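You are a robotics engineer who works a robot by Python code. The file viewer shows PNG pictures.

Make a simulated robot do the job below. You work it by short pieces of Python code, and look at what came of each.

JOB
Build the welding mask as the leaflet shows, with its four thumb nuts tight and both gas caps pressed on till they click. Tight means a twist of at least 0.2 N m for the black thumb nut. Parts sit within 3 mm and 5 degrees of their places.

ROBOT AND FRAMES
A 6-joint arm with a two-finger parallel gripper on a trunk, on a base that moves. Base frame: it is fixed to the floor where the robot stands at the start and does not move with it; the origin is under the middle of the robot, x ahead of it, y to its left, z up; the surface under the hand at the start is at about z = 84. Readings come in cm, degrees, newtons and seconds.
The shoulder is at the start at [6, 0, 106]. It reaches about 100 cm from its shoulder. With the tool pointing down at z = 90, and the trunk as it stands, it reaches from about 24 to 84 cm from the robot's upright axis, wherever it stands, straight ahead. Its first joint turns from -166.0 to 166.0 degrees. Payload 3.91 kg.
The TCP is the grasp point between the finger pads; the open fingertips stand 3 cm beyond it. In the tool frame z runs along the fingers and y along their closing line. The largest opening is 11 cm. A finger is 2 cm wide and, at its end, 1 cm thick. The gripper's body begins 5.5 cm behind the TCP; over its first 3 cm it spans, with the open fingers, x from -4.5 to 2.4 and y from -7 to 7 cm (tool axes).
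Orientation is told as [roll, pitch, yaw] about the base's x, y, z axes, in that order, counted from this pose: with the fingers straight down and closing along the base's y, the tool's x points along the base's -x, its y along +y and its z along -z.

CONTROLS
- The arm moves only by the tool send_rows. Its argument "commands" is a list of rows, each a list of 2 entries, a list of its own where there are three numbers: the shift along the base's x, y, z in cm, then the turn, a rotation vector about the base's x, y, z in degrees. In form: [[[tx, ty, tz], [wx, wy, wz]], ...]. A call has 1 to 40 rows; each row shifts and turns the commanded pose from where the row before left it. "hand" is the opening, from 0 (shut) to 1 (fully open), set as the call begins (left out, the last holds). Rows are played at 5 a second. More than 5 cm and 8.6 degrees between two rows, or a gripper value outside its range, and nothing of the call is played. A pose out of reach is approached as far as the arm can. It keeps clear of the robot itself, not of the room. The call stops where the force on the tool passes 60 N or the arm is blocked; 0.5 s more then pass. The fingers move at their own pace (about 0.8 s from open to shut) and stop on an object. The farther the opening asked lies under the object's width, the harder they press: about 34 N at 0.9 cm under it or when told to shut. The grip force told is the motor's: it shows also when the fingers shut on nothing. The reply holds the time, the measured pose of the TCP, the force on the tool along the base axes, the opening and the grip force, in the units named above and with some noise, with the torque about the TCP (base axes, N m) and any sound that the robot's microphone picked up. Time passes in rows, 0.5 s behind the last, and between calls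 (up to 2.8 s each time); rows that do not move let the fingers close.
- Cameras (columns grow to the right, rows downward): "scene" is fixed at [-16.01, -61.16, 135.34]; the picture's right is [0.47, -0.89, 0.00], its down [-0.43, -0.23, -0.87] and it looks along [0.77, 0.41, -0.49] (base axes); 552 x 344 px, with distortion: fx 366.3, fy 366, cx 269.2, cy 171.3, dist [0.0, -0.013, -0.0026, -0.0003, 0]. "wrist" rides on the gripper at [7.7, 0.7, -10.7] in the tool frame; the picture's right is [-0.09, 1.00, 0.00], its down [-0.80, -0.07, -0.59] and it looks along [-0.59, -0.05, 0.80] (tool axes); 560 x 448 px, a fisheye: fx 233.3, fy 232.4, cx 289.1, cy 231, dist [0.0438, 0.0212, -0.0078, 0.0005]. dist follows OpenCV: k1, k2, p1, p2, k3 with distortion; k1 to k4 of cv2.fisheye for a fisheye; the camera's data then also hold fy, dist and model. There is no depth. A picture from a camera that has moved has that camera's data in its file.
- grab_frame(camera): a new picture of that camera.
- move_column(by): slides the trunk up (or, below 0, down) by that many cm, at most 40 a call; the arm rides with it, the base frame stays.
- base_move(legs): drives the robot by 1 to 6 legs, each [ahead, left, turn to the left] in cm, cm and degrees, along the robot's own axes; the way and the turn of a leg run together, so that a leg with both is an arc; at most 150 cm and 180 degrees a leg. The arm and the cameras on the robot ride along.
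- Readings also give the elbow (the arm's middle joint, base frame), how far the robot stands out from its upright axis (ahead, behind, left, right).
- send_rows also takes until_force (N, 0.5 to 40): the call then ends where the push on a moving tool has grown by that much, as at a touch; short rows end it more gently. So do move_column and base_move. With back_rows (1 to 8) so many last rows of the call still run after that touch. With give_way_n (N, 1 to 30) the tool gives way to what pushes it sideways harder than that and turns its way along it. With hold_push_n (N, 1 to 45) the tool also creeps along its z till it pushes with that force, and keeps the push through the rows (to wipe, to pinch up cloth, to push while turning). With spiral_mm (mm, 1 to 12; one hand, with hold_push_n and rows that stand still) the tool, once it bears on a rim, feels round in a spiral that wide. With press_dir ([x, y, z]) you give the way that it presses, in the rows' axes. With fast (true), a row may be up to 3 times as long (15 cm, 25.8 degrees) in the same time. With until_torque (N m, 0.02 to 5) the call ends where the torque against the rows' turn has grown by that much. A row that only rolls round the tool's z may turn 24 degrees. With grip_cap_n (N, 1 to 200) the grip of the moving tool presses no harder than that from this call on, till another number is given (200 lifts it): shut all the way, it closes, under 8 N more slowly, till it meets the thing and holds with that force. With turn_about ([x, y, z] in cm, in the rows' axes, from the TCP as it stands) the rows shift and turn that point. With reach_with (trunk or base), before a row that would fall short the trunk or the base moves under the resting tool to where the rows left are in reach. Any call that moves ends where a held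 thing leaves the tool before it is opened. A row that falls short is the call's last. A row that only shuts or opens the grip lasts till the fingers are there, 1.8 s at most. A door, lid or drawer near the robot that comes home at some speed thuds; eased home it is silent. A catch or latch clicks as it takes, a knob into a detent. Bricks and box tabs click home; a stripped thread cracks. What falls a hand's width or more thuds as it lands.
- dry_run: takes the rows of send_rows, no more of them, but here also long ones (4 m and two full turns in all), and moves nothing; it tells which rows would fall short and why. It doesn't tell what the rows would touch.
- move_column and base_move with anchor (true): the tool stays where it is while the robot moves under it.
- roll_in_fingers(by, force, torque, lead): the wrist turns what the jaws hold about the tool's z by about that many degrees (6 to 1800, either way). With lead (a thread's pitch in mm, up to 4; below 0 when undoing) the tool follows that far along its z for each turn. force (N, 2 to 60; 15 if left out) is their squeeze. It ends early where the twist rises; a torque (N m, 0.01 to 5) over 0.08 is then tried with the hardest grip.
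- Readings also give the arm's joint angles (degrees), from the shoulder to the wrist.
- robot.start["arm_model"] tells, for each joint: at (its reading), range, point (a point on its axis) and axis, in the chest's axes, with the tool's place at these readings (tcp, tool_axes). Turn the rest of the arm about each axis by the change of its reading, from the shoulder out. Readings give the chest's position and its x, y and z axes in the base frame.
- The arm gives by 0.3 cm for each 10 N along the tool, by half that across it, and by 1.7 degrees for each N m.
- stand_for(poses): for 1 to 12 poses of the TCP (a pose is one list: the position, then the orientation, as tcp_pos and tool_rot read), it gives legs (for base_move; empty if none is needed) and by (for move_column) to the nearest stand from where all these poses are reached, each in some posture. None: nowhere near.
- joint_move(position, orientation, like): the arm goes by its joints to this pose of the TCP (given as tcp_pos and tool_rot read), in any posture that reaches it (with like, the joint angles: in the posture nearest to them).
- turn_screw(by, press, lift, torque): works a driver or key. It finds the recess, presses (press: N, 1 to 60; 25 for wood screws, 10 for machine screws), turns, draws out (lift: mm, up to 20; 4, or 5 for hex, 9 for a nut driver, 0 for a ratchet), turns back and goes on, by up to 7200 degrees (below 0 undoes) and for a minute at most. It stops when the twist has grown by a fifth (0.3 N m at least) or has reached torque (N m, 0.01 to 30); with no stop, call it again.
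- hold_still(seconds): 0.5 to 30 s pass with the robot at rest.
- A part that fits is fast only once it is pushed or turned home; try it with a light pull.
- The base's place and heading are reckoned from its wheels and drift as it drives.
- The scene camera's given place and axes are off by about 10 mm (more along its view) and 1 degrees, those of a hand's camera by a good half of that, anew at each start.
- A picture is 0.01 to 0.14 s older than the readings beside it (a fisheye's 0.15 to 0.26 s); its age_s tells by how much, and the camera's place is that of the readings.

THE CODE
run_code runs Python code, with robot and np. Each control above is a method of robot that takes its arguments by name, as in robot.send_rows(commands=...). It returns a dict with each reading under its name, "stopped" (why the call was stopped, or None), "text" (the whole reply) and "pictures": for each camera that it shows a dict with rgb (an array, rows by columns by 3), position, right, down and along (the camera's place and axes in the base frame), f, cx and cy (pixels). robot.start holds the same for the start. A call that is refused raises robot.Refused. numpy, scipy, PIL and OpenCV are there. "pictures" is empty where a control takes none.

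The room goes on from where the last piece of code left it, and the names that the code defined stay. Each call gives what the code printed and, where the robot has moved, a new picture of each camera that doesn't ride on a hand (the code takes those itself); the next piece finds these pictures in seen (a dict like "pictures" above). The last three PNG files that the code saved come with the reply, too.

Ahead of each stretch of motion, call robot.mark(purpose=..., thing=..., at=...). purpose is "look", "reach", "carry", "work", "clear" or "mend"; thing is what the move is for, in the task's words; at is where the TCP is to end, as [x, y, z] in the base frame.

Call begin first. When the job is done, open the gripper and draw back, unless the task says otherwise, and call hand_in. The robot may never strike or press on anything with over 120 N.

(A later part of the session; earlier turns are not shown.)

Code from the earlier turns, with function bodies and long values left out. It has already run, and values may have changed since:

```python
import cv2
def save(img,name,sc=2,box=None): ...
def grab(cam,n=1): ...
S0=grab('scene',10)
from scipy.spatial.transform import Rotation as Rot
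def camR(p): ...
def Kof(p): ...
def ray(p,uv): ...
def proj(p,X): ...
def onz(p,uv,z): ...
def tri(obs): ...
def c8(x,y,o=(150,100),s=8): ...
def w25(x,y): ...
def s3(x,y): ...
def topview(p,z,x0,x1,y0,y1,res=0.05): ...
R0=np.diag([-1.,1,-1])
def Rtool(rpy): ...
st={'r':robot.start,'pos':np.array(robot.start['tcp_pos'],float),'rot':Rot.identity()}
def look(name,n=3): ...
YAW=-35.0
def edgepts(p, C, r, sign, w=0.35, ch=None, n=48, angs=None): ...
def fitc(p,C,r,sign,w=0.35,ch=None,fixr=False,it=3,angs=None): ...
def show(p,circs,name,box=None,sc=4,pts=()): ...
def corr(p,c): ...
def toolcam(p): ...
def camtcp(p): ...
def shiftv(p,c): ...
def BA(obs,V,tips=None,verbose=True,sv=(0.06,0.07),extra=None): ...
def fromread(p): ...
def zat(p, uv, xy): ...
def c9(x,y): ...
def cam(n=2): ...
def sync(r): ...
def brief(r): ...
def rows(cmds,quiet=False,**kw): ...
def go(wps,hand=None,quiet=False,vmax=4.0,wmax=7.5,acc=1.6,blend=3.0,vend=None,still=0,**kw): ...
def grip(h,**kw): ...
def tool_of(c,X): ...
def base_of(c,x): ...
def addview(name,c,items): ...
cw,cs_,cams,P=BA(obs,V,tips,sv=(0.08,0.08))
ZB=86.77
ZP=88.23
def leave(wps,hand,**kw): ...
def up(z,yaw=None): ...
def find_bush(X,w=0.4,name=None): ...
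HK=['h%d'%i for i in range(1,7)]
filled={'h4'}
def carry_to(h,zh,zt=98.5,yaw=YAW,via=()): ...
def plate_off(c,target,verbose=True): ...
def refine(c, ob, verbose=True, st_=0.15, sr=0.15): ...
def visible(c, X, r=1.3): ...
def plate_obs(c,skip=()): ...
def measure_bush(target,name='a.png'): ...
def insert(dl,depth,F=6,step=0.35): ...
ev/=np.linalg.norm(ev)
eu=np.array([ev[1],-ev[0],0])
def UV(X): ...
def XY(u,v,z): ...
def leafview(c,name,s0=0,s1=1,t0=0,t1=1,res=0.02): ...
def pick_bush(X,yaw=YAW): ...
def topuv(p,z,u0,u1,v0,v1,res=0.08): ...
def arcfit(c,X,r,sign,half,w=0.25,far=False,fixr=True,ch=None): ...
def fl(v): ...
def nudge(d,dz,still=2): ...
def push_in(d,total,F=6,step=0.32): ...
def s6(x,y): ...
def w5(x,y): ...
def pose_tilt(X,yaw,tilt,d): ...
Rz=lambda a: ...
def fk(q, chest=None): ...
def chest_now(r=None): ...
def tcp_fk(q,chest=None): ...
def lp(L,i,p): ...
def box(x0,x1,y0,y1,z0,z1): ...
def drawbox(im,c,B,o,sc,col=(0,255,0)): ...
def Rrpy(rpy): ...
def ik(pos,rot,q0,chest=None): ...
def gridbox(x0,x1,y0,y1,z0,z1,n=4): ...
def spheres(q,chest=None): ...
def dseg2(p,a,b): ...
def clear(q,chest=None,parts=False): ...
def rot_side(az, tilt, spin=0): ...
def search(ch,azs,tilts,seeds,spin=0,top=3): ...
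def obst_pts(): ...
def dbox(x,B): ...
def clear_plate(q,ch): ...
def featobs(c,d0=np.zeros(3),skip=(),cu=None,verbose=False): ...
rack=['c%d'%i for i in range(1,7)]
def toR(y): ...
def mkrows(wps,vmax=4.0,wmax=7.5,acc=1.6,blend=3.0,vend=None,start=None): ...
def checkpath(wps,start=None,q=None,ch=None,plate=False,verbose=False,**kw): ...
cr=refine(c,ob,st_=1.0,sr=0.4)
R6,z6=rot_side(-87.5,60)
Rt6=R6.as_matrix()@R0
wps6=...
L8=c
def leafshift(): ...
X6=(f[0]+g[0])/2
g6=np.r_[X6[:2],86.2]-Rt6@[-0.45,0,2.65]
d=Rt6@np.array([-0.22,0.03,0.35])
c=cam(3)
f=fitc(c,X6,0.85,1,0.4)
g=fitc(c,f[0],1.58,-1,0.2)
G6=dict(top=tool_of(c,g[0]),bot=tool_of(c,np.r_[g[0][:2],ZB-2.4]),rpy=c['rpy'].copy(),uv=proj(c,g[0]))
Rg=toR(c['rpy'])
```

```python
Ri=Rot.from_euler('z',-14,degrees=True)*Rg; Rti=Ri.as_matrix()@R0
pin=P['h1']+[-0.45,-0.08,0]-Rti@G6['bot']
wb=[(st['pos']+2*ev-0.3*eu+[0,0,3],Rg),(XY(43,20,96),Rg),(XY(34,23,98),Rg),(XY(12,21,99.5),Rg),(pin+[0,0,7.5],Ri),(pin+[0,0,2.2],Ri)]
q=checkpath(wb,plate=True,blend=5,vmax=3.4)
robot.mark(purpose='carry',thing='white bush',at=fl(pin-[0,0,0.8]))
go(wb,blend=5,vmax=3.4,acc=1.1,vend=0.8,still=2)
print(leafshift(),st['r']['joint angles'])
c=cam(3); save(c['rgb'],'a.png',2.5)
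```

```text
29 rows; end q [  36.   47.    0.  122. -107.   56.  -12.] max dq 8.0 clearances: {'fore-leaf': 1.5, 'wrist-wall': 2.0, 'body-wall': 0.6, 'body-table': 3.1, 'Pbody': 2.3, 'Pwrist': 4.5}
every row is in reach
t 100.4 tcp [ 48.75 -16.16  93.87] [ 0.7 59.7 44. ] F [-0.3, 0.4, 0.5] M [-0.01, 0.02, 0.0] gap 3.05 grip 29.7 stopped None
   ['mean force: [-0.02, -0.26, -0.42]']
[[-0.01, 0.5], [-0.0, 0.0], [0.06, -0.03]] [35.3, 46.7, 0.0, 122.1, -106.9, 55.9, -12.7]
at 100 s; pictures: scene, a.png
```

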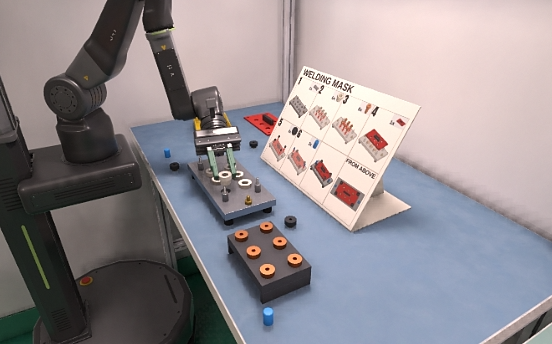

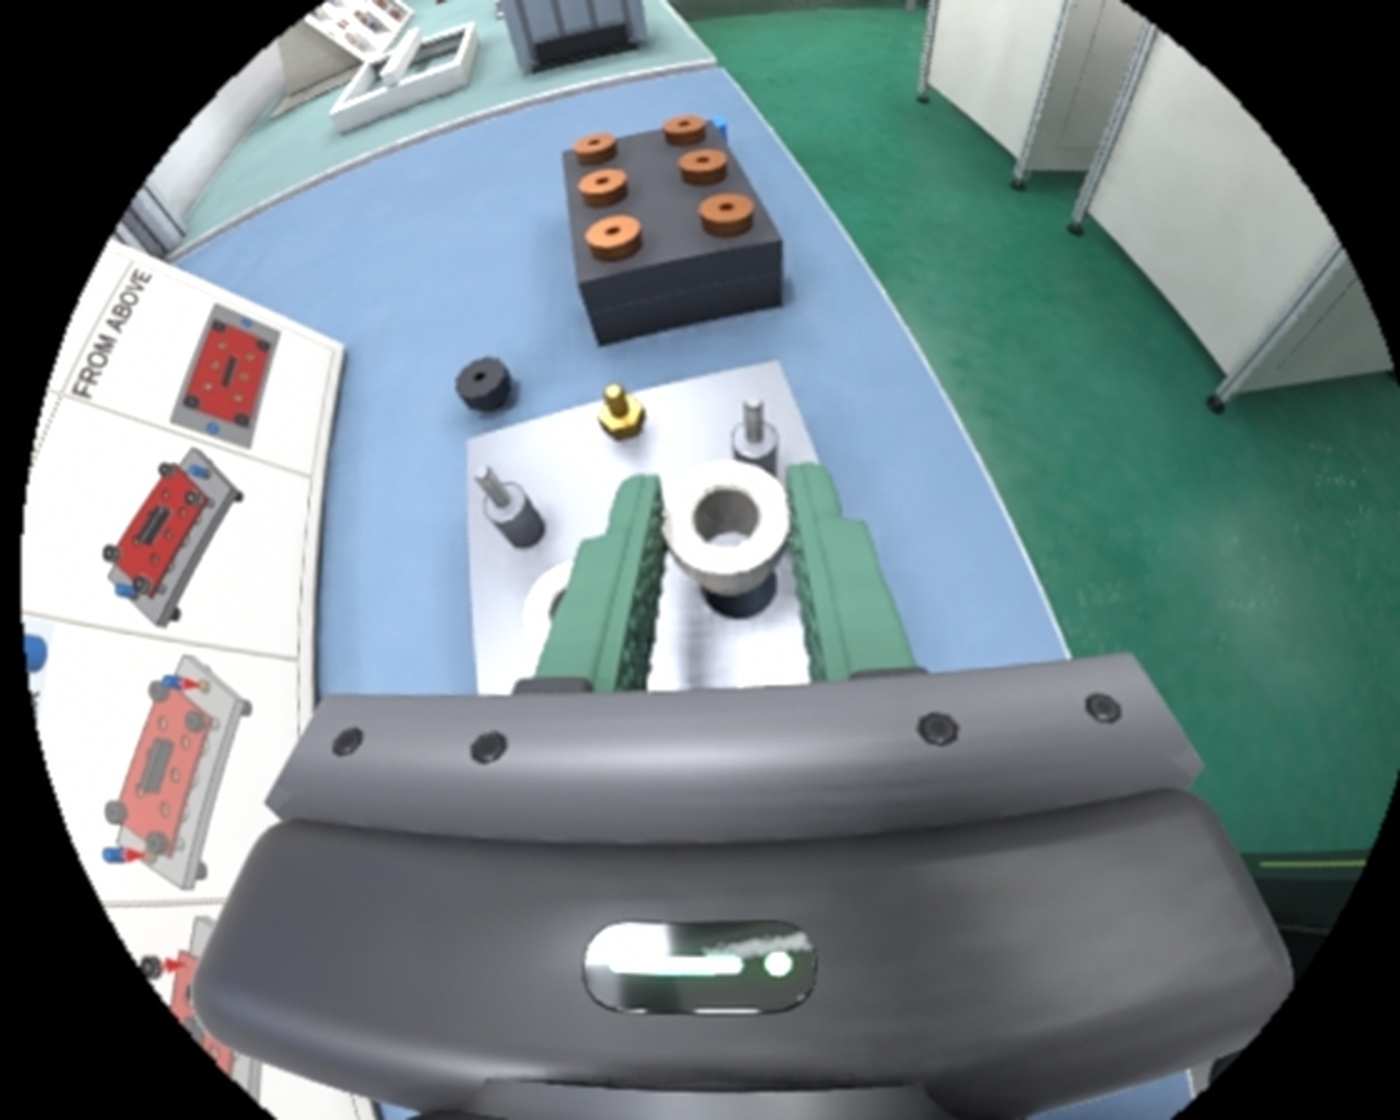

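```python
L10=c
d0=np.array([-0.45,-0.08,-0.1])
f3=arcfit(c,P['h1']+d0,1.21,1,75,0.45,far=True); f3=arcfit(c,f3[0],1.21,1,75,0.2,far=True); print(f3[0]-P['h1'],f3[2])
ob=featobs(c,f3[0]-P['h1'],skip=HK,verbose=True)+[(P['h1'],proj(c,f3[0]),0.2),(XY(-6.38,-13.56,ZP),w25(779,362),0.6),(XY(6.38,-13.56,ZP),w25(468,439),0.6)]
cr=refine(c,ob,st_=0.7,sr=0.4)
g=fitc(cr,base_of(cr,G6['top']),1.58,-1,0.15); print('top',tool_of(cr,g[0]),g[1:3],proj(cr,g[0]),G6['uv'])
f2=arcfit(cr,base_of(cr,G6['bot']),1.15,-1,45,0.25,far=True); print('stem',tool_of(cr,f2[0]),f2[2])
dl=P['h1']-f2[0]; print(dl,P['h1']-base_of(cr,G6['bot']))
show(cr,[f2[:2],(P['h1'],1.21),g[:2]],'a.png',box=(235,150,345,260),sc=9)
```

```text
[-0.61 -0.1  -0.1 ] 0.00394946441846411
c1 [-0.71 -0.06 -0.1 ] (np.float64(0.3211438870769399), np.float64(0.008079353179796578))
c2 [-0.72 -0.07 -0.1 ] (np.float64(0.33587054448160836), np.float64(0.009338750472066698))
c3 [-0.68 -0.08 -0.1 ] (np.float64(0.31236127044832357), np.float64(0.00896337912815029))
c4 [-0.8  -0.13 -0.1 ] (np.float64(0.3437546972944128), np.float64(0.01579175611238945))
c5 [-0.75 -0.13 -0.1 ] (np.float64(0.3521665737476931), np.float64(0.0155622724751866))
c6 [-0.72 -0.13 -0.1 ] (np.float64(0.31720207614422324), np.float64(0.007049465777889841))
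  pose fix [ 0.61  0.06 -0.04  0.05  0.32  0.2 ] res px [[0.1, -0.0], [-0.0, 0.0], [0.1, -0.1], [-0.1, 0.1], [-0.1, -0.0], [0.0, -0.1], [-0.0, -0.0], [-0.6, 0.5], [0.2, 1.3]]
top [0.08 0.01 2.24] (np.float64(1.6038010439342585), np.float64(0.011902236072646288)) [289.85 205.25] [289.77 205.26]
stem [-2.03 -0.02  3.39] 0.007631369735387805
[-0.16  0.03 -2.15] [-0.11  0.05 -2.15]
at 100 s; pictures: a.png
```

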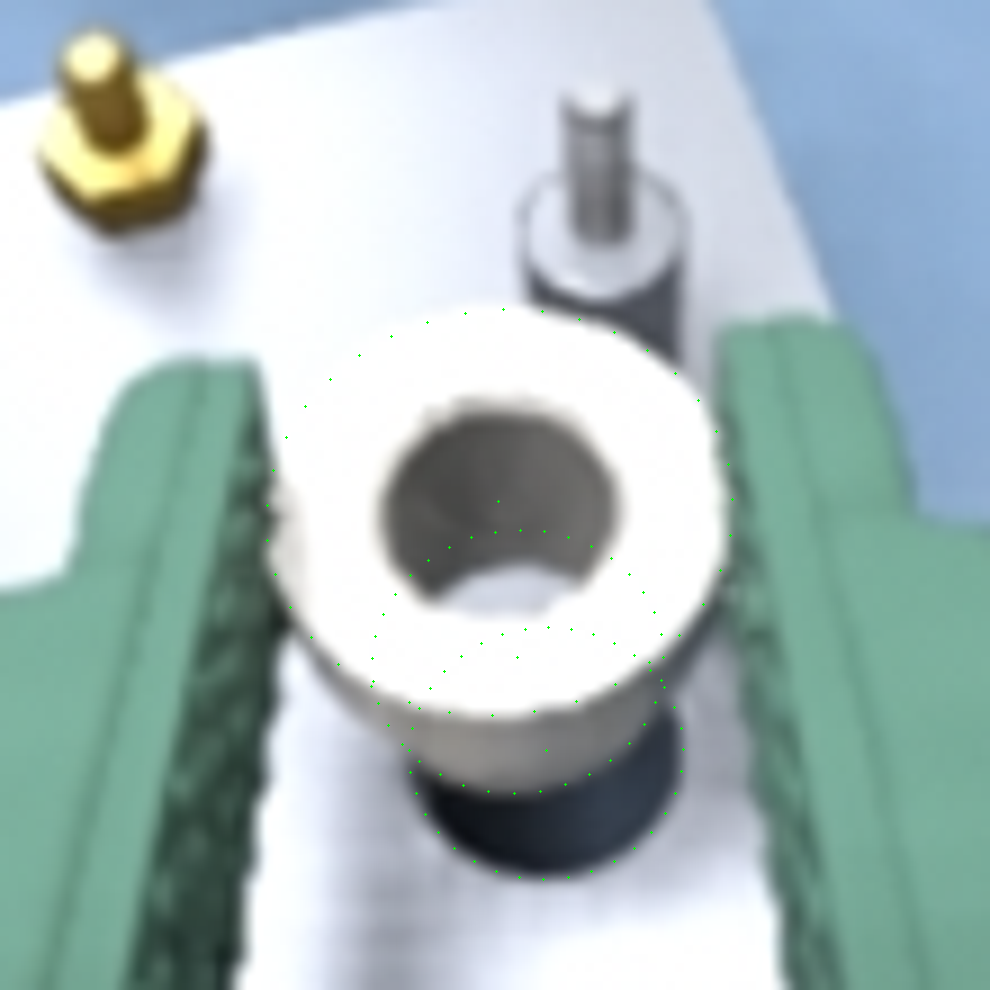

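```python
stem=(tool_of(cr,f2[0])+G6['bot'])/2
dl=P['h1']-base_of(cr,stem)
nudge(dl,dl[2]+0.45)
def meas6():
    c=cam(3); d0=np.array([-0.6,-0.08,-0.05])
    f3=arcfit(c,P['h1']+d0,1.21,1,45,0.25,far=True); print(f3[0]-P['h1'],f3[2])
    ob=featobs(c,d0,skip=HK)+[(P['h1'],proj(c,f3[0]),0.2)]
    cr=refine(c,ob,st_=0.7,sr=0.4); dl=P['h1']-base_of(cr,stem); print(dl)
    show(cr,[(base_of(cr,stem),1.15),(P['h1'],1.21)],'a.png',box=(235,150,345,260),sc=9); return dl
dl=meas6()
s=grab('scene',4); save(s['rgb'],'b.png',9,(170,90,290,220))
```

```text
t 101.3 tcp [ 48.64 -16.16  92.18] [ 0.7 59.8 44. ] F [0.9, 0.1, -0.4] M [-0.03, -0.01, 0.04] gap 3.05 grip 29.6 stopped None
   ['mean force: [-0.31, 0.2, -0.8]']
[-0.64 -0.19 -0.05] 0.027163022650958712
  pose fix [ 0.61  0.16 -0.06  0.03  0.1   0.26] res px [[-0.1, 0.0], [0.2, -0.2], [0.2, 0.0], [-0.1, -0.0], [-0.1, 0.1], [0.0, 0.1], [-0.0, -0.0]]
[-0.04 -0.06 -0.43]
at 101 s; pictures: scene, a.png, b.png
```

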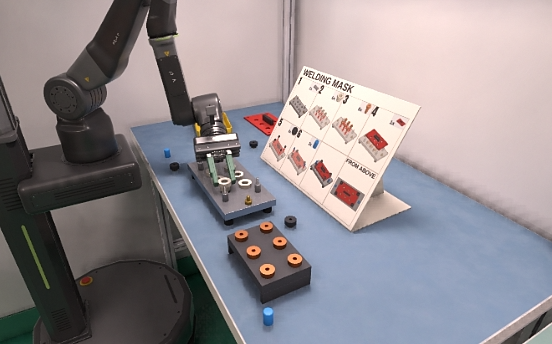

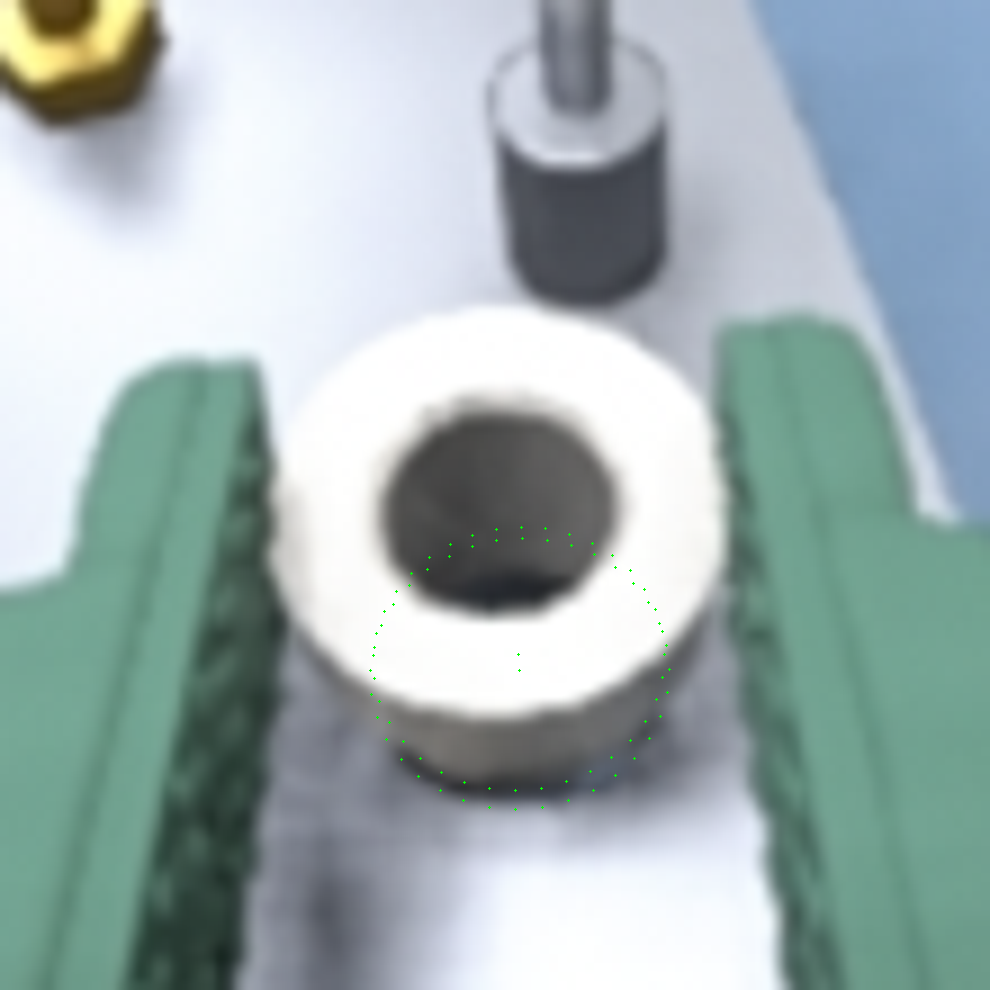

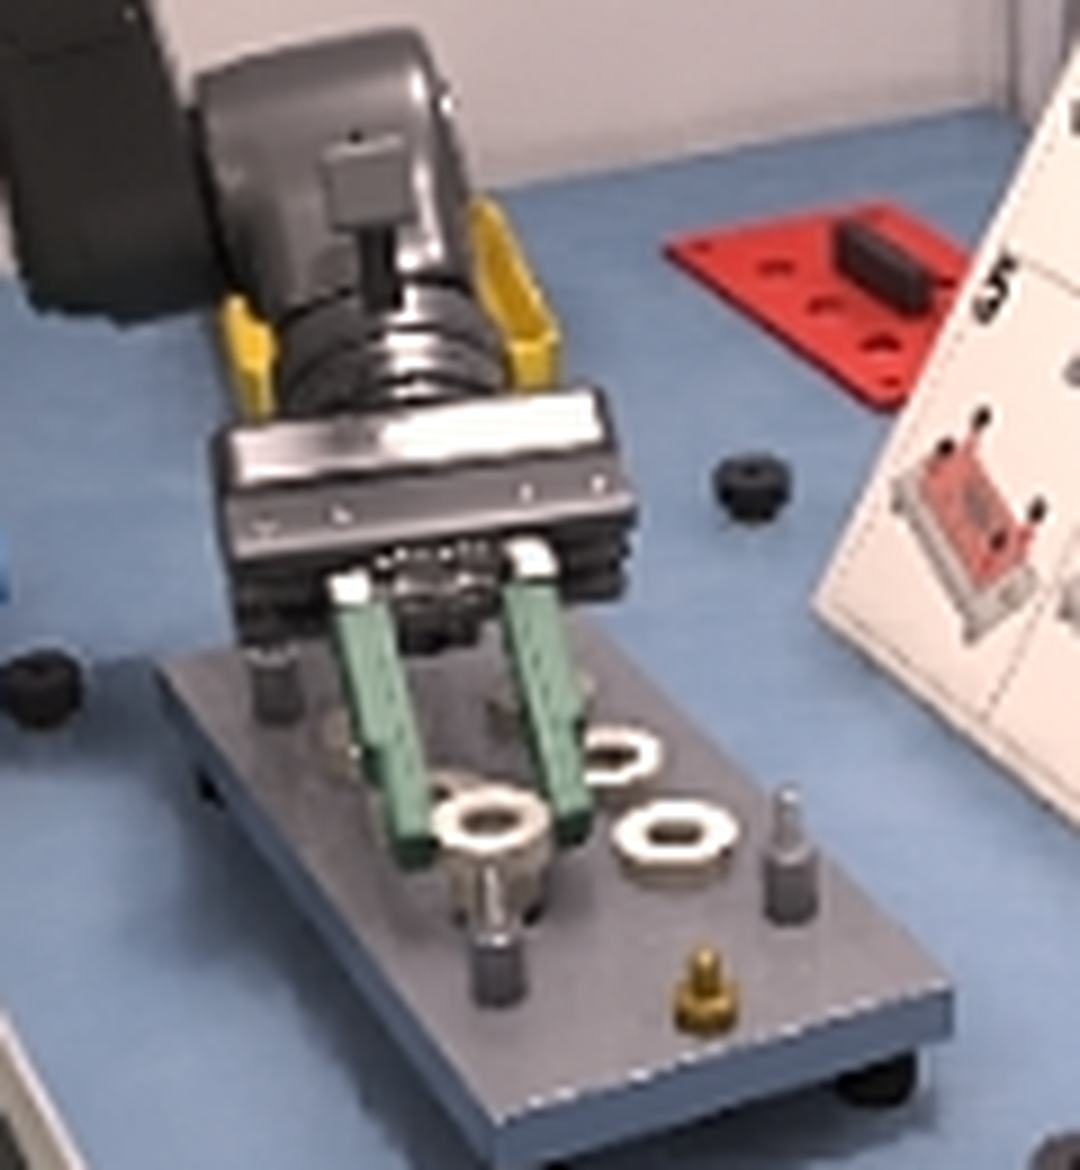

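```python
push_in(dl,0.43+1.05,F=5,step=0.25)
c=cam(3); g=fitc(c,base_of(c,G6['top']),1.58,-1,0.15); print(proj(c,g[0]),G6['uv'])
cr=refine(c,featobs(c,np.array([-0.6,-0.08,-0.05]),skip=HK),st_=0.7,sr=0.4); print(P['h1']-base_of(cr,stem))
save(c['rgb'],'a.png',8,(235,150,345,260))
```

```text
t 103.1 tcp [ 48.63 -16.27  90.53] [ 0.8 59.8 44. ] F [-0.4, -0.9, 0.0] M [-0.03, -0.02, -0.02] gap 3.05 grip 29.6 stopped None
down by 1.65
[289.71 205.21] [289.77 205.26]
  pose fix [ 0.56  0.33  0.3   0.21 -0.11  0.37] res px [[-0.0, 0.1], [0.1, -0.1], [0.1, -0.0], [-0.1, 0.1], [0.1, -0.1], [-0.1, 0.0]]
[ 0.01 -0.13  0.87]
at 103 s; pictures: scene, a.png
```

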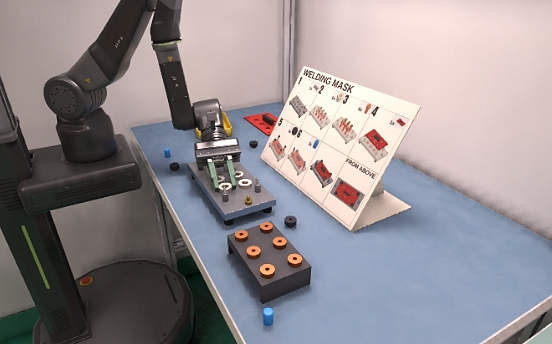

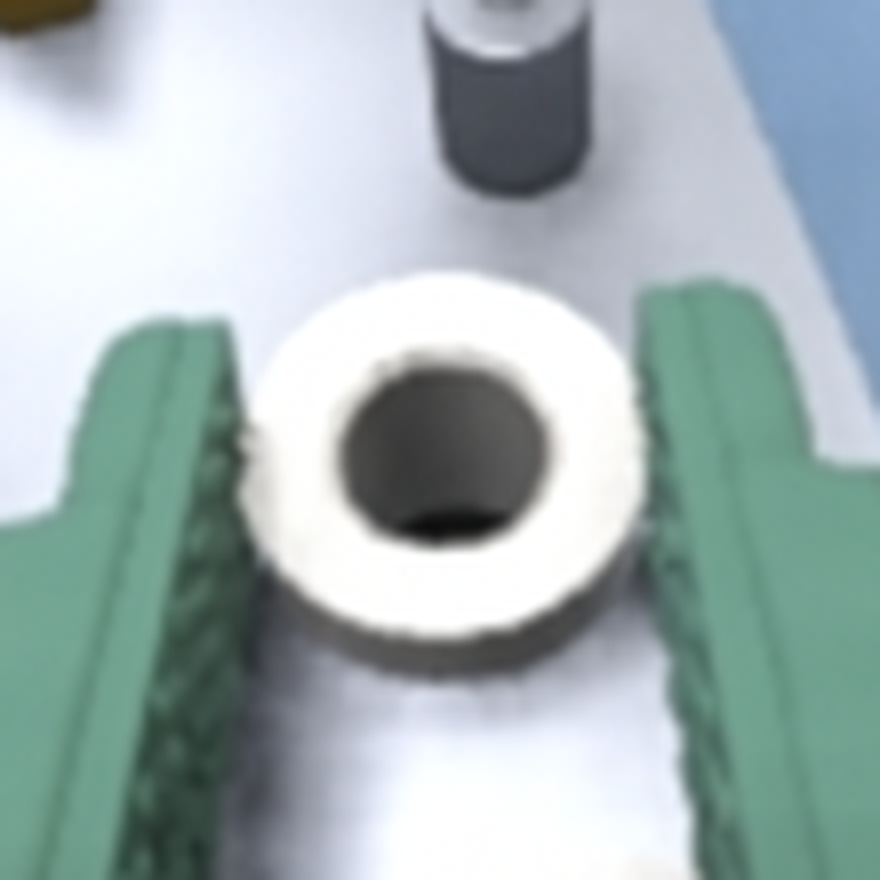

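```python
filled.add('h1')
OFF=np.array([-0.5,-0.08,-0.1]); HROT=np.radians(-0.5)
def od(X):
    X=np.array(X,float); d=X-P['h2']; return X+OFF+np.cross([0,0,HROT],d)
YO=-35.5
b=od(P['c6'])
wps=[(st['pos']+[0,0,6]+1.0*ev,None),(XY(-2,-13,100),rot_side(-80,25,-30)[0]),([b[0],b[1],99],YO),([b[0],b[1],95.5],YO)]
checkpath(wps,plate=True,blend=4)
robot.mark(purpose='reach',thing='copper piece',at=[b[0],b[1],91.8])
leave(wps,0.35,vend=1.0)
c=cam(3); save(c['rgb'],'a.png',2.5); print(st['r']['joint angles'])
s=grab('scene',4); save(s['rgb'],'b.png',9,(170,130,320,290))
```

```text
29 rows; end q [ 58.  54.   0.  59.   0.  66. -58.] max dq 31.0 clearances: {'Pbody': 0.4, 'Pwrist': 2.7}
every row is in reach
t 110.5 tcp [ 37.46 -33.09  95.42] [  0.2   0.4 -35.7] F [-0.1, 0.6, 0.3] M [-0.03, -0.01, 0.04] gap 3.86 grip 0.0 stopped None
   ['mean force: [0.0, -0.4, -0.16]']
[58.3, 54.4, 0.0, 59.5, -0.2, 66.3, -57.6]
at 111 s; pictures: scene, a.png, b.png
```

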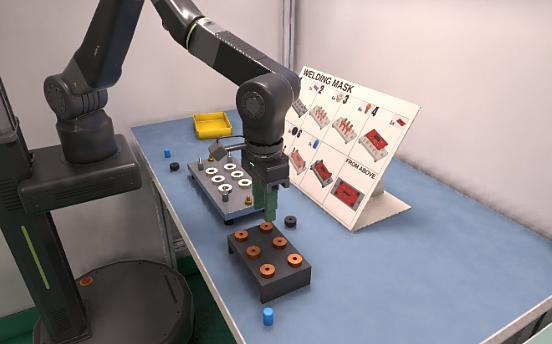

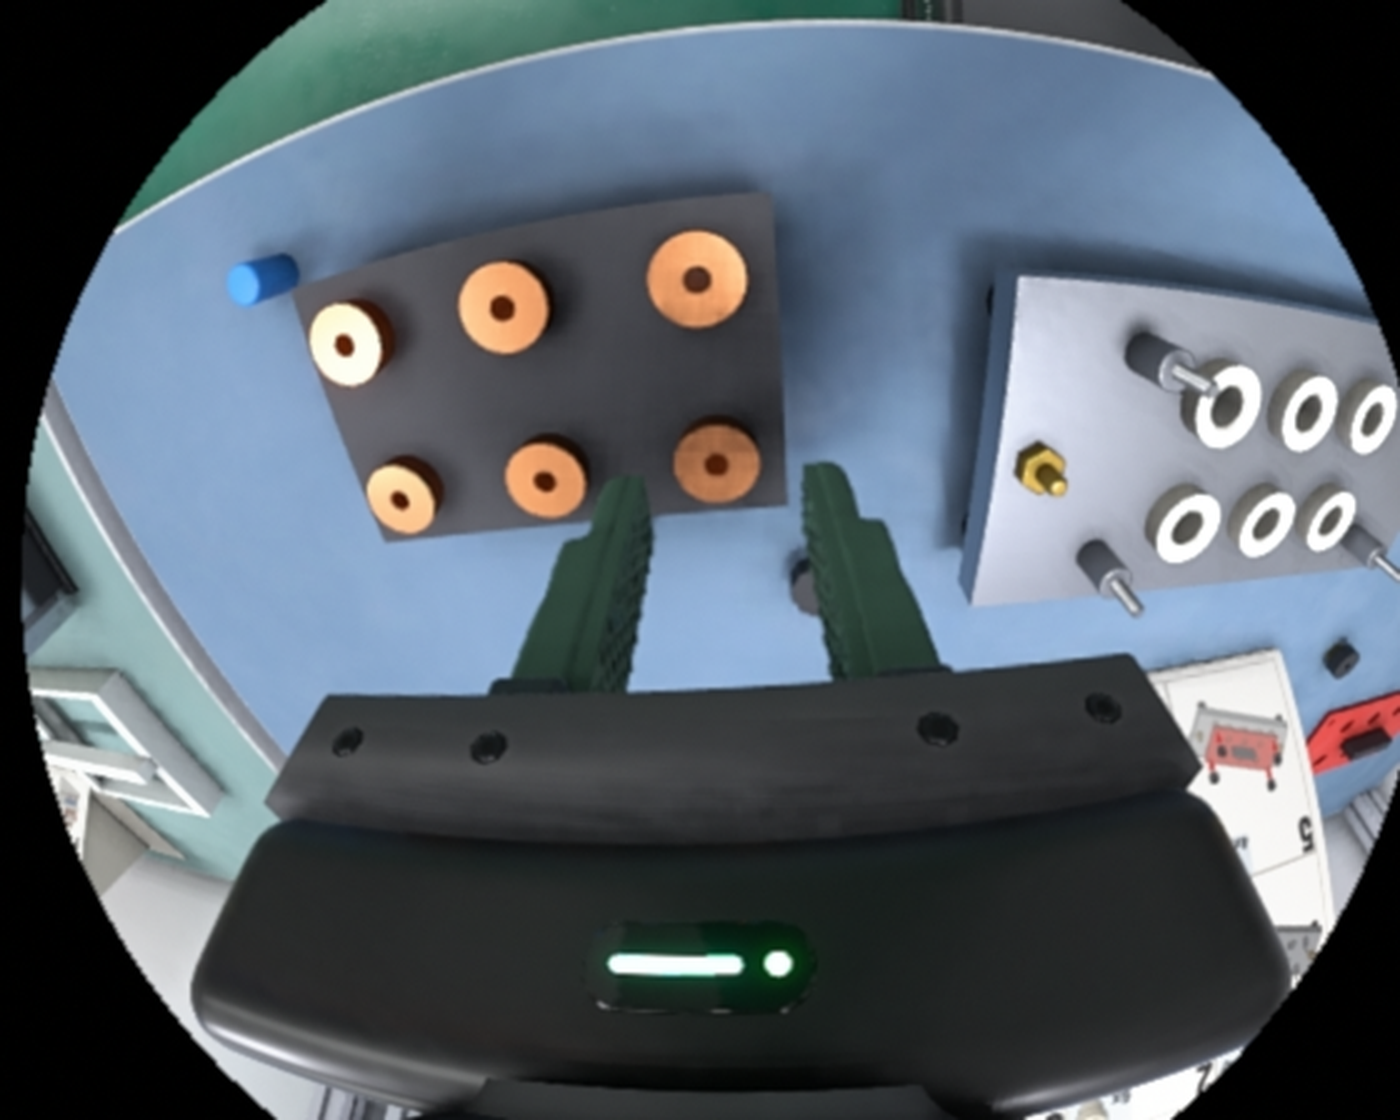

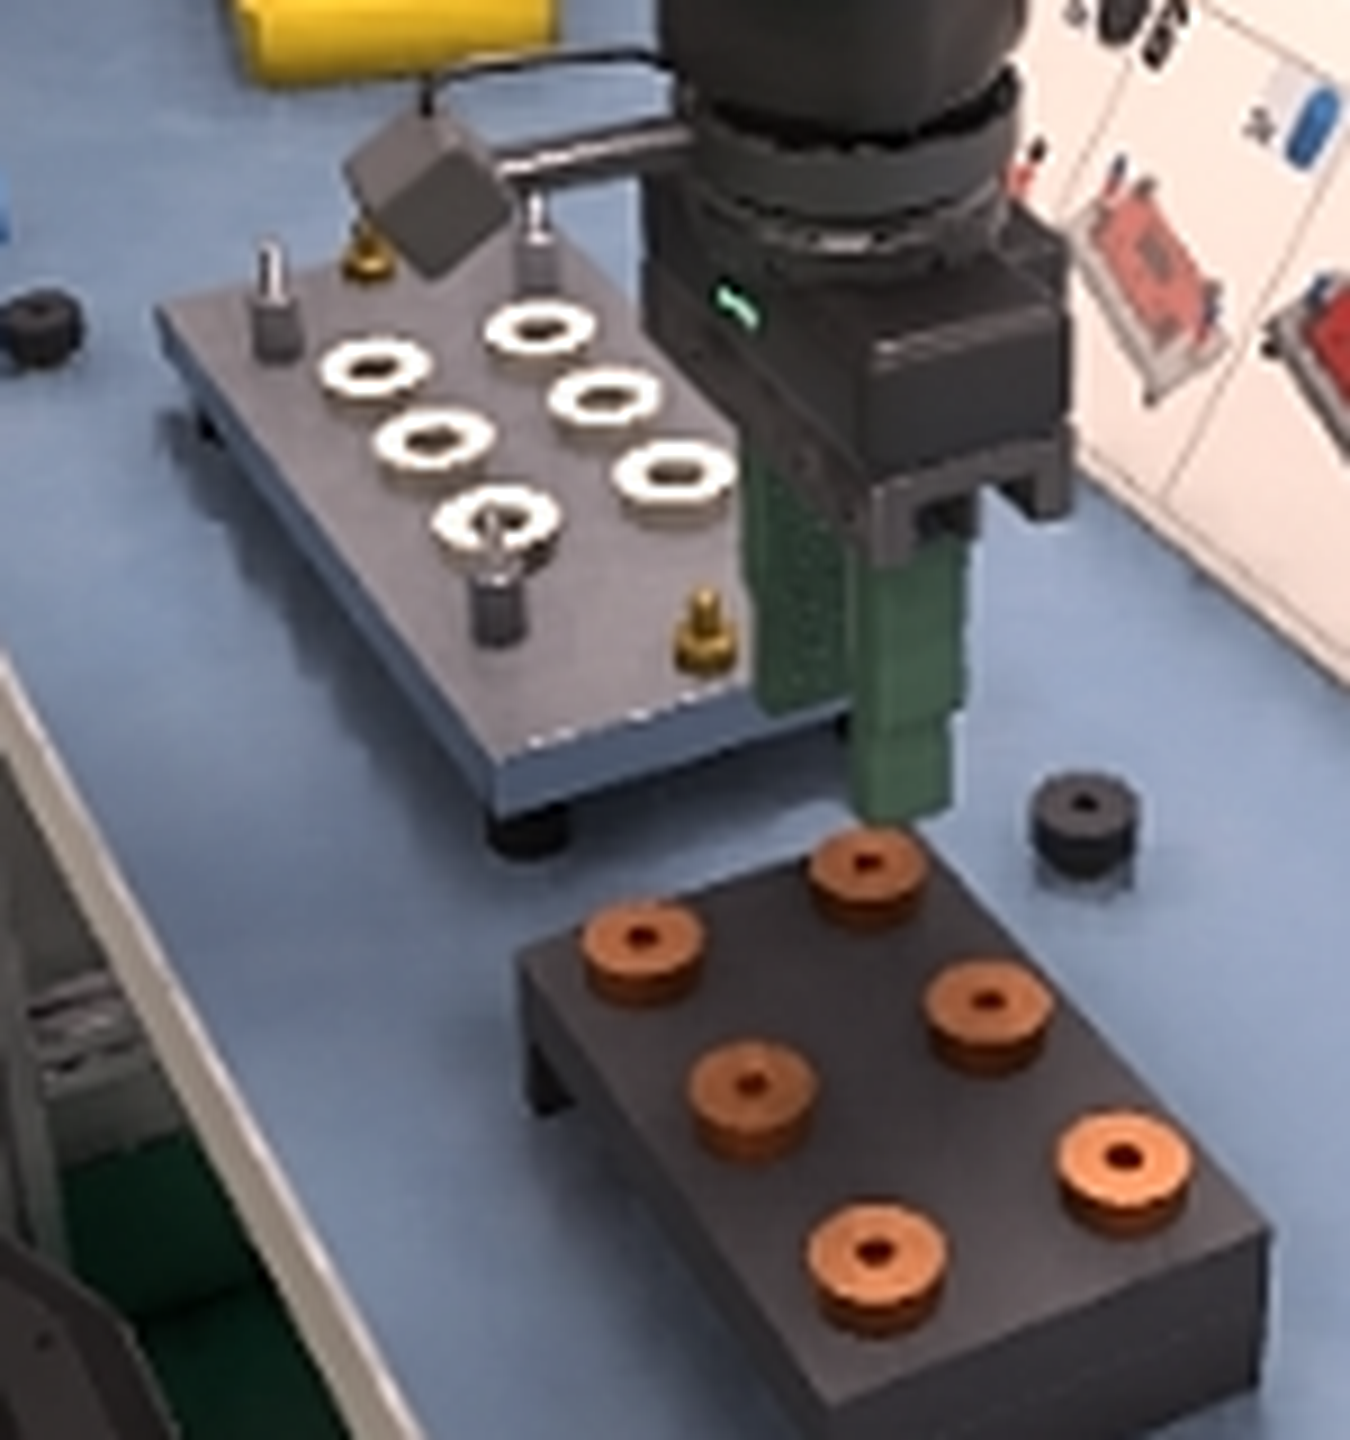

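```python
placed=set()
def featobs2(c,skip=(),verbose=False,off=None):
    ob=[]; f_=(lambda X:od(X)) if off is None else (lambda X:X+off)
    for k in HK:
        if k in skip: continue
        if k in placed:
            X=P[k]+[0,0,ZCU-ZP]
            if not visible(c,f_(X),0.6): continue
            f=fitc(c,f_(X),0.36,1,0.3,[1,0,0]); ok=f and f[2]<0.03 and 0.22<f[1]<0.48; sg=0.45
        else:
            X=P[k]+[0,0,ZBT-ZP]
            if not visible(c,f_(X),1.0): continue
            f=fitc(c,f_(X),0.83,1,0.35); ok=f and f[2]<0.035 and 0.7<f[1]<0.98; sg=0.5
        if verbose and f: print(k,f[0]-X,np.round(f[1:3],3))
        if ok: ob.append((X,proj(c,f[0]),sg))
    for k in rack:
        if k in skip or not visible(c,f_(P[k]),0.6): continue
        f=fitc(c,f_(P[k]),0.36,1,0.3,[1,0,0])
        if verbose and f: print(k,f[0]-P[k],np.round(f[1:3],3))
        if f and f[2]<0.03 and 0.22<f[1]<0.48: ob.append((P[k],proj(c,f[0]),0.2))
    return ob
def refine2(c,ob,verbose=True,st_=0.25,sr=0.25):
    # start from the odometry-corrected pose
    q=dict(c); dt=c['tcp']-od(c['tcp']); Rm=Rot.from_rotvec([0,0,-HROT]).as_matrix()
    q['tcp']=c['tcp']+dt; q['position']=q['tcp']+Rm@(c['position']-c['tcp'])
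    for k in('right','down','along'): q[k]=Rm@c[k]
    q['rpy']=c['rpy']+[0,0,-np.degrees(HROT)]
    return refine(q,ob,verbose,st_,sr) if ob else q
ZBT=89.15; ZCU=90.1
def go_true(cr,pts,rpy=None,**kw):
    # move so that the refined (true) tcp passes the given true points
    Rn=None if rpy is None else toR(rpy)*toR(cr['rpy']).inv()*st['rot']
    return go([(st['pos']+np.array(p)-cr['tcp'],Rn) for p in pts],**kw)
def pick_cu(k):
    c=cam(2); cr=refine2(c,featobs2(c)); print('  at',UV(cr['tcp']),cr['rpy'])
    X=P[k]; go_true(cr,[[X[0],X[1],93.6],[X[0],X[1],91.88]],[0,0,YAW],vmax=1.5,vend=0.7,still=2,quiet=True)
    c=cam(2); cr=refine2(c,featobs2(c)); f=fitc(cr,X,0.36,1,0.3,[1,0,0]); t=tool_of(cr,f[0]); print('  head in tool',t,cr['rpy'])
    return cr,t
cr,t=pick_cu('c6'); save(cr['rgb'],'a.png',7,(220,130,365,250))
```

```text
pose fix [ 0.07  0.13  0.04 -0.01 -0.07  0.05] res px [[0.1, 0.6], [-0.2, -0.1], [-0.1, -0.2], [0.3, 0.2], [0.3, -0.1], [-0.1, -0.1], [-0.0, -0.1], [0.0, 0.1], [-0.0, 0.0], [0.0, -0.0], [0.0, 0.0]]
  at [ -1.47 -23.07  95.56] [  0.24   0.3  -35.19]
  pose fix [ 0.03  0.28  0.1  -0.06 -0.01 -0.07] res px [[-0.3, 0.8], [0.3, -0.0], [0.2, -0.2], [0.1, -0.7], [-0.0, -0.2], [0.0, 0.0], [-0.0, 0.1], [-0.0, 0.0], [-0.0, 0.0]]
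  head in tool [ 0.06 -0.04  2.12] [  0.12  -0.02 -35.17]
at 112 s; pictures: scene, a.png
```

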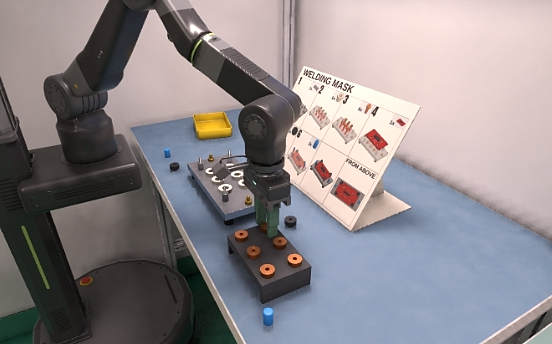

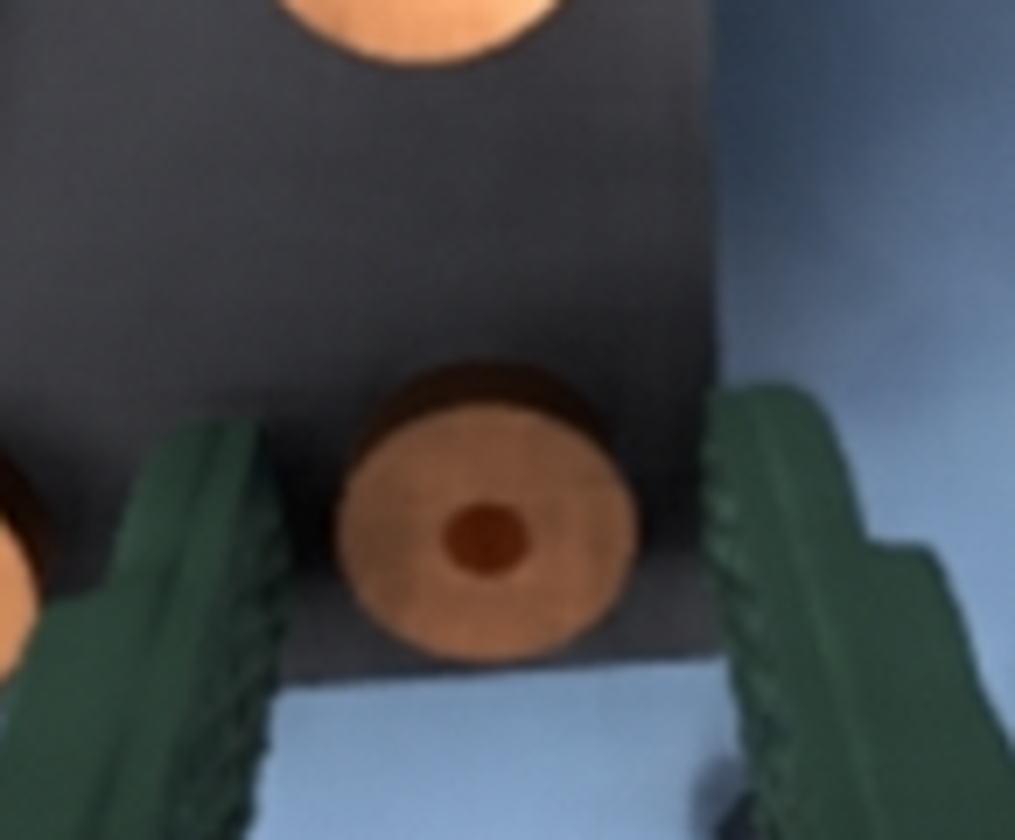

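```python
r=grip(0.15); c=cam(2); cr=refine2(c,featobs2(c,skip=['c6'])); f=fitc(cr,P['c6'],0.36,1,0.3,[1,0,0]); CUT=tool_of(cr,f[0]); print(CUT); rack.remove('c6')
robot.mark(purpose='carry',thing='copper piece',at=fl(od(P['h4'])[:2])+[92.2])
go([up(100.3,None)],vmax=2.2,acc=0.8,vend=1.4,still=1)
c=cam(3); s=corr(grab('scene',6),cs_)
cr=refine2(c,featobs2(c)); top=base_of(cr,CUT); print(top)
show(s,[(top,1.3),(top-[0,0,0.9],1.3),(top-[0,0,3],0.8),(top-[0,0,4],0.8),(top-[0,0,5],0.8)],'a.png',box=(235,160,305,245),sc=12)
show(cr,[(top,1.3),(top-[0,0,3],0.8),(top-[0,0,4],0.8)],'b.png',box=(235,130,345,240),sc=9)
```

```text
t 112.6 tcp [ 37.46 -33.59  91.69] [ -0.   -0.4 -35.7] F [-0.4, -0.4, -0.7] M [0.02, -0.02, 0.01] gap 2.51 grip 28.3 stopped None
   ['mean force: [0.07, 0.12, 0.37]']
  pose fix [ 0.14  0.23 -0.03 -0.04  0.06  0.1 ] res px [[-0.3, 0.7], [0.3, -0.0], [-0.0, -0.2], [0.3, -0.9], [-0.0, -0.1], [-0.0, -0.0], [0.0, 0.1], [-0.0, 0.0], [-0.0, -0.0]]
[0.04 0.   2.1 ]
t 114.1 tcp [ 37.53 -33.55 100.51] [ -0.1  -0.5 -35.7] F [-0.6, 0.2, 0.0] M [-0.02, 0.01, 0.0] gap 2.51 grip 28.1 stopped None
  pose fix [ 0.02  0.28 -0.55 -0.2  -0.01 -0.01] res px [[-0.1, 0.5], [-0.3, -0.0], [-0.2, -0.1], [0.2, 0.1], [0.1, -0.1], [0.3, -0.1], [0.0, 0.0], [0.1, 0.0], [-0.1, -0.0], [-0.2, 0.1], [0.1, -0.1]]
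[ 38.21 -33.3   97.95]
at 114 s; pictures: scene, a.png, b.png
```

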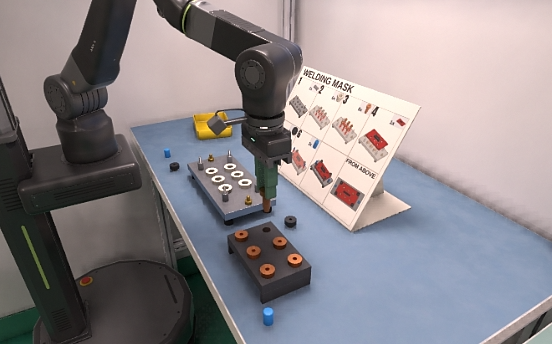

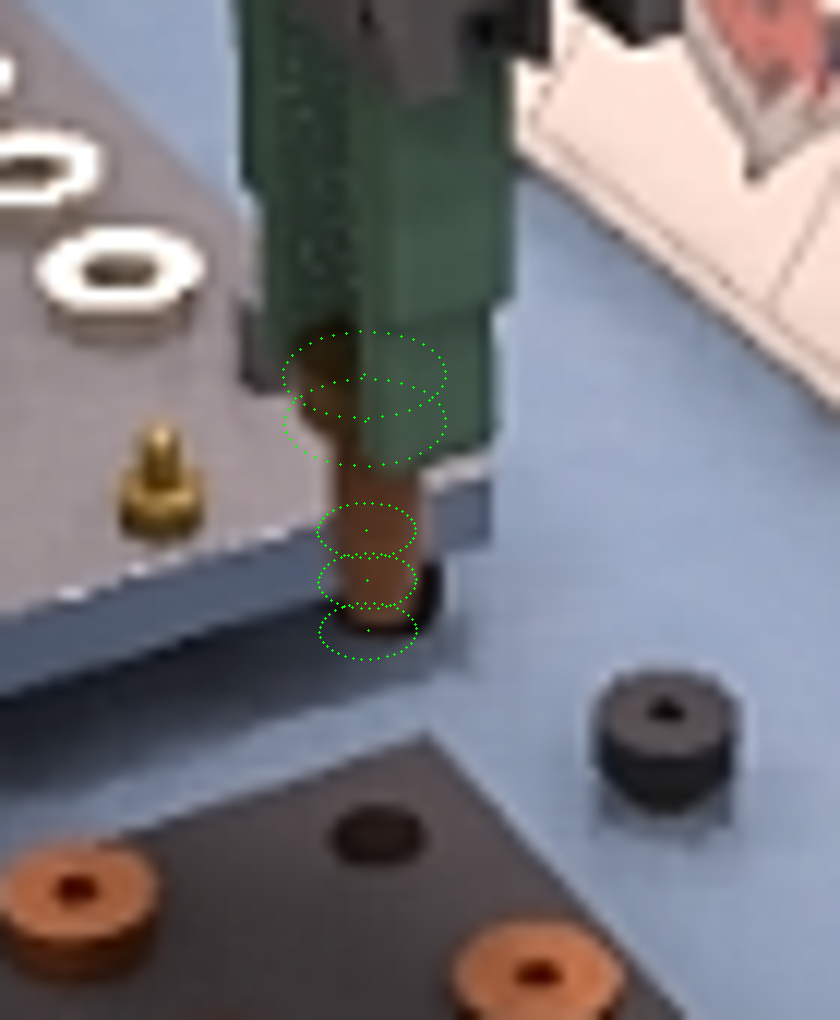

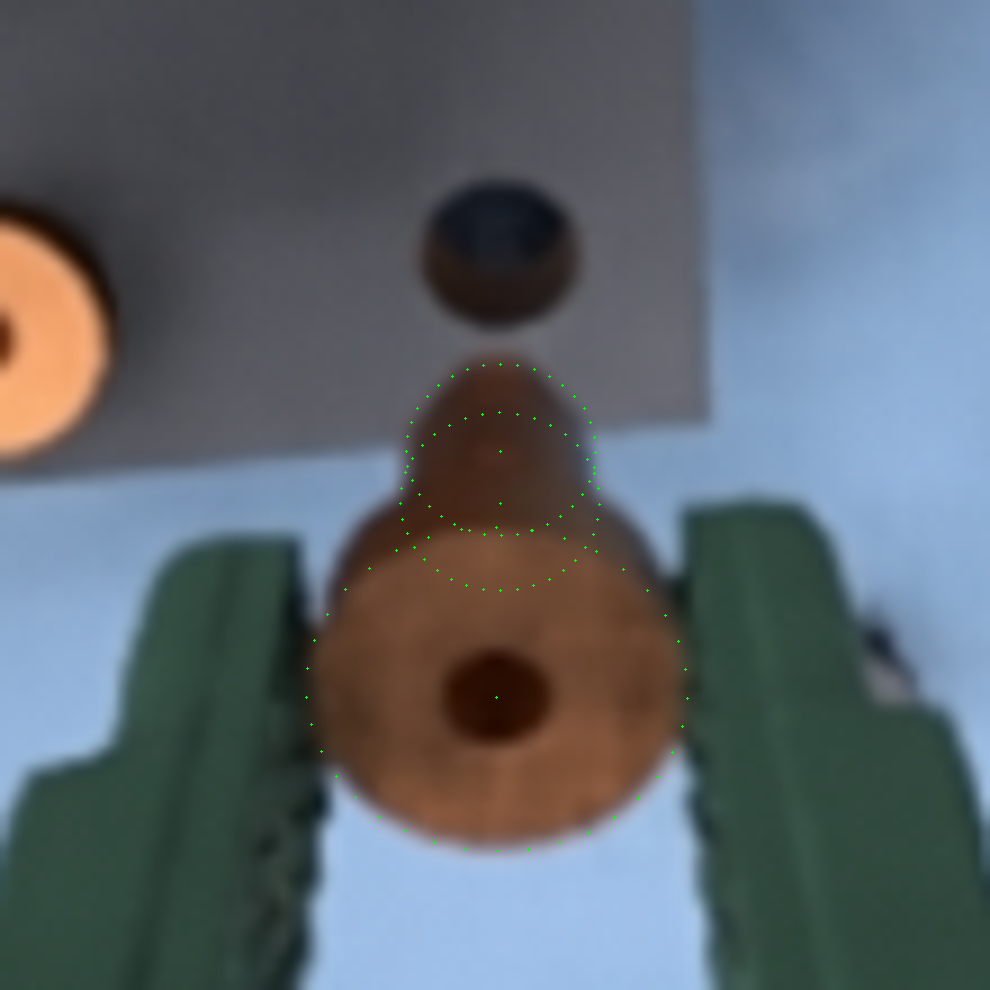

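```python
LCU=4.9
def hover_cu(hk,zt=100.3,lift=False):
    h=od(P[hk]); w=[([h[0],h[1],zt],YO),([h[0],h[1],97.0],YO)]
    if lift: w=[up(zt,None)]+w
    go(w,still=2,blend=2.5,vend=0.9,acc=1.0 if lift else 1.6,quiet=True)
def meas_cu(hk,name='a.png'):
    c=cam(3); ob=featobs2(c,skip=[hk]); cr=refine2(c,ob)
    X=P[hk]+[0,0,ZBT-ZP]
    f=arcfit(cr,X,0.86,1,55,0.2); g=arcfit(cr,X,1.57,-1,100,0.15)
    hd=fitc(cr,base_of(cr,CUT),0.36,1,0.2,[1,0,0]); tip=base_of(cr,tool_of(cr,hd[0])+[0,0,LCU])
    print('  bore arc',f[0]-X,round(f[2],3),'flange arc',g[0]-X,round(g[2],3),'head',tool_of(cr,hd[0]),'rpy',cr['rpy'])
    dl=X-tip; print('  dl',dl)
    if name: show(cr,[(X,0.86),(X,1.57),(tip,0.6),hd[:2]],name,box=(225,110,355,230),sc=8)
    return cr,dl
hover_cu('h4'); cr,dl=meas_cu('h4'); save(cr['rgb'],'b.png',2)
```

```text
pose fix [ 0.08  0.14  0.02 -0.    0.02 -0.03] res px [[0.4, 0.8], [-0.5, 0.0], [-0.5, -0.2], [0.3, -0.1], [0.4, 0.0], [-0.0, -0.1], [-0.1, 0.0], [0.0, -0.0], [0.0, 0.0]]
  bore arc [-0.02 -0.02  0.  ] 0.011 flange arc [-0.03 -0.01  0.  ] 0.009 head [ 0.03 -0.    2.1 ] rpy [ -0.11   0.16 -34.68]
  dl [-0.13 -0.02 -0.77]
at 116 s; pictures: scene, a.png, b.png
```

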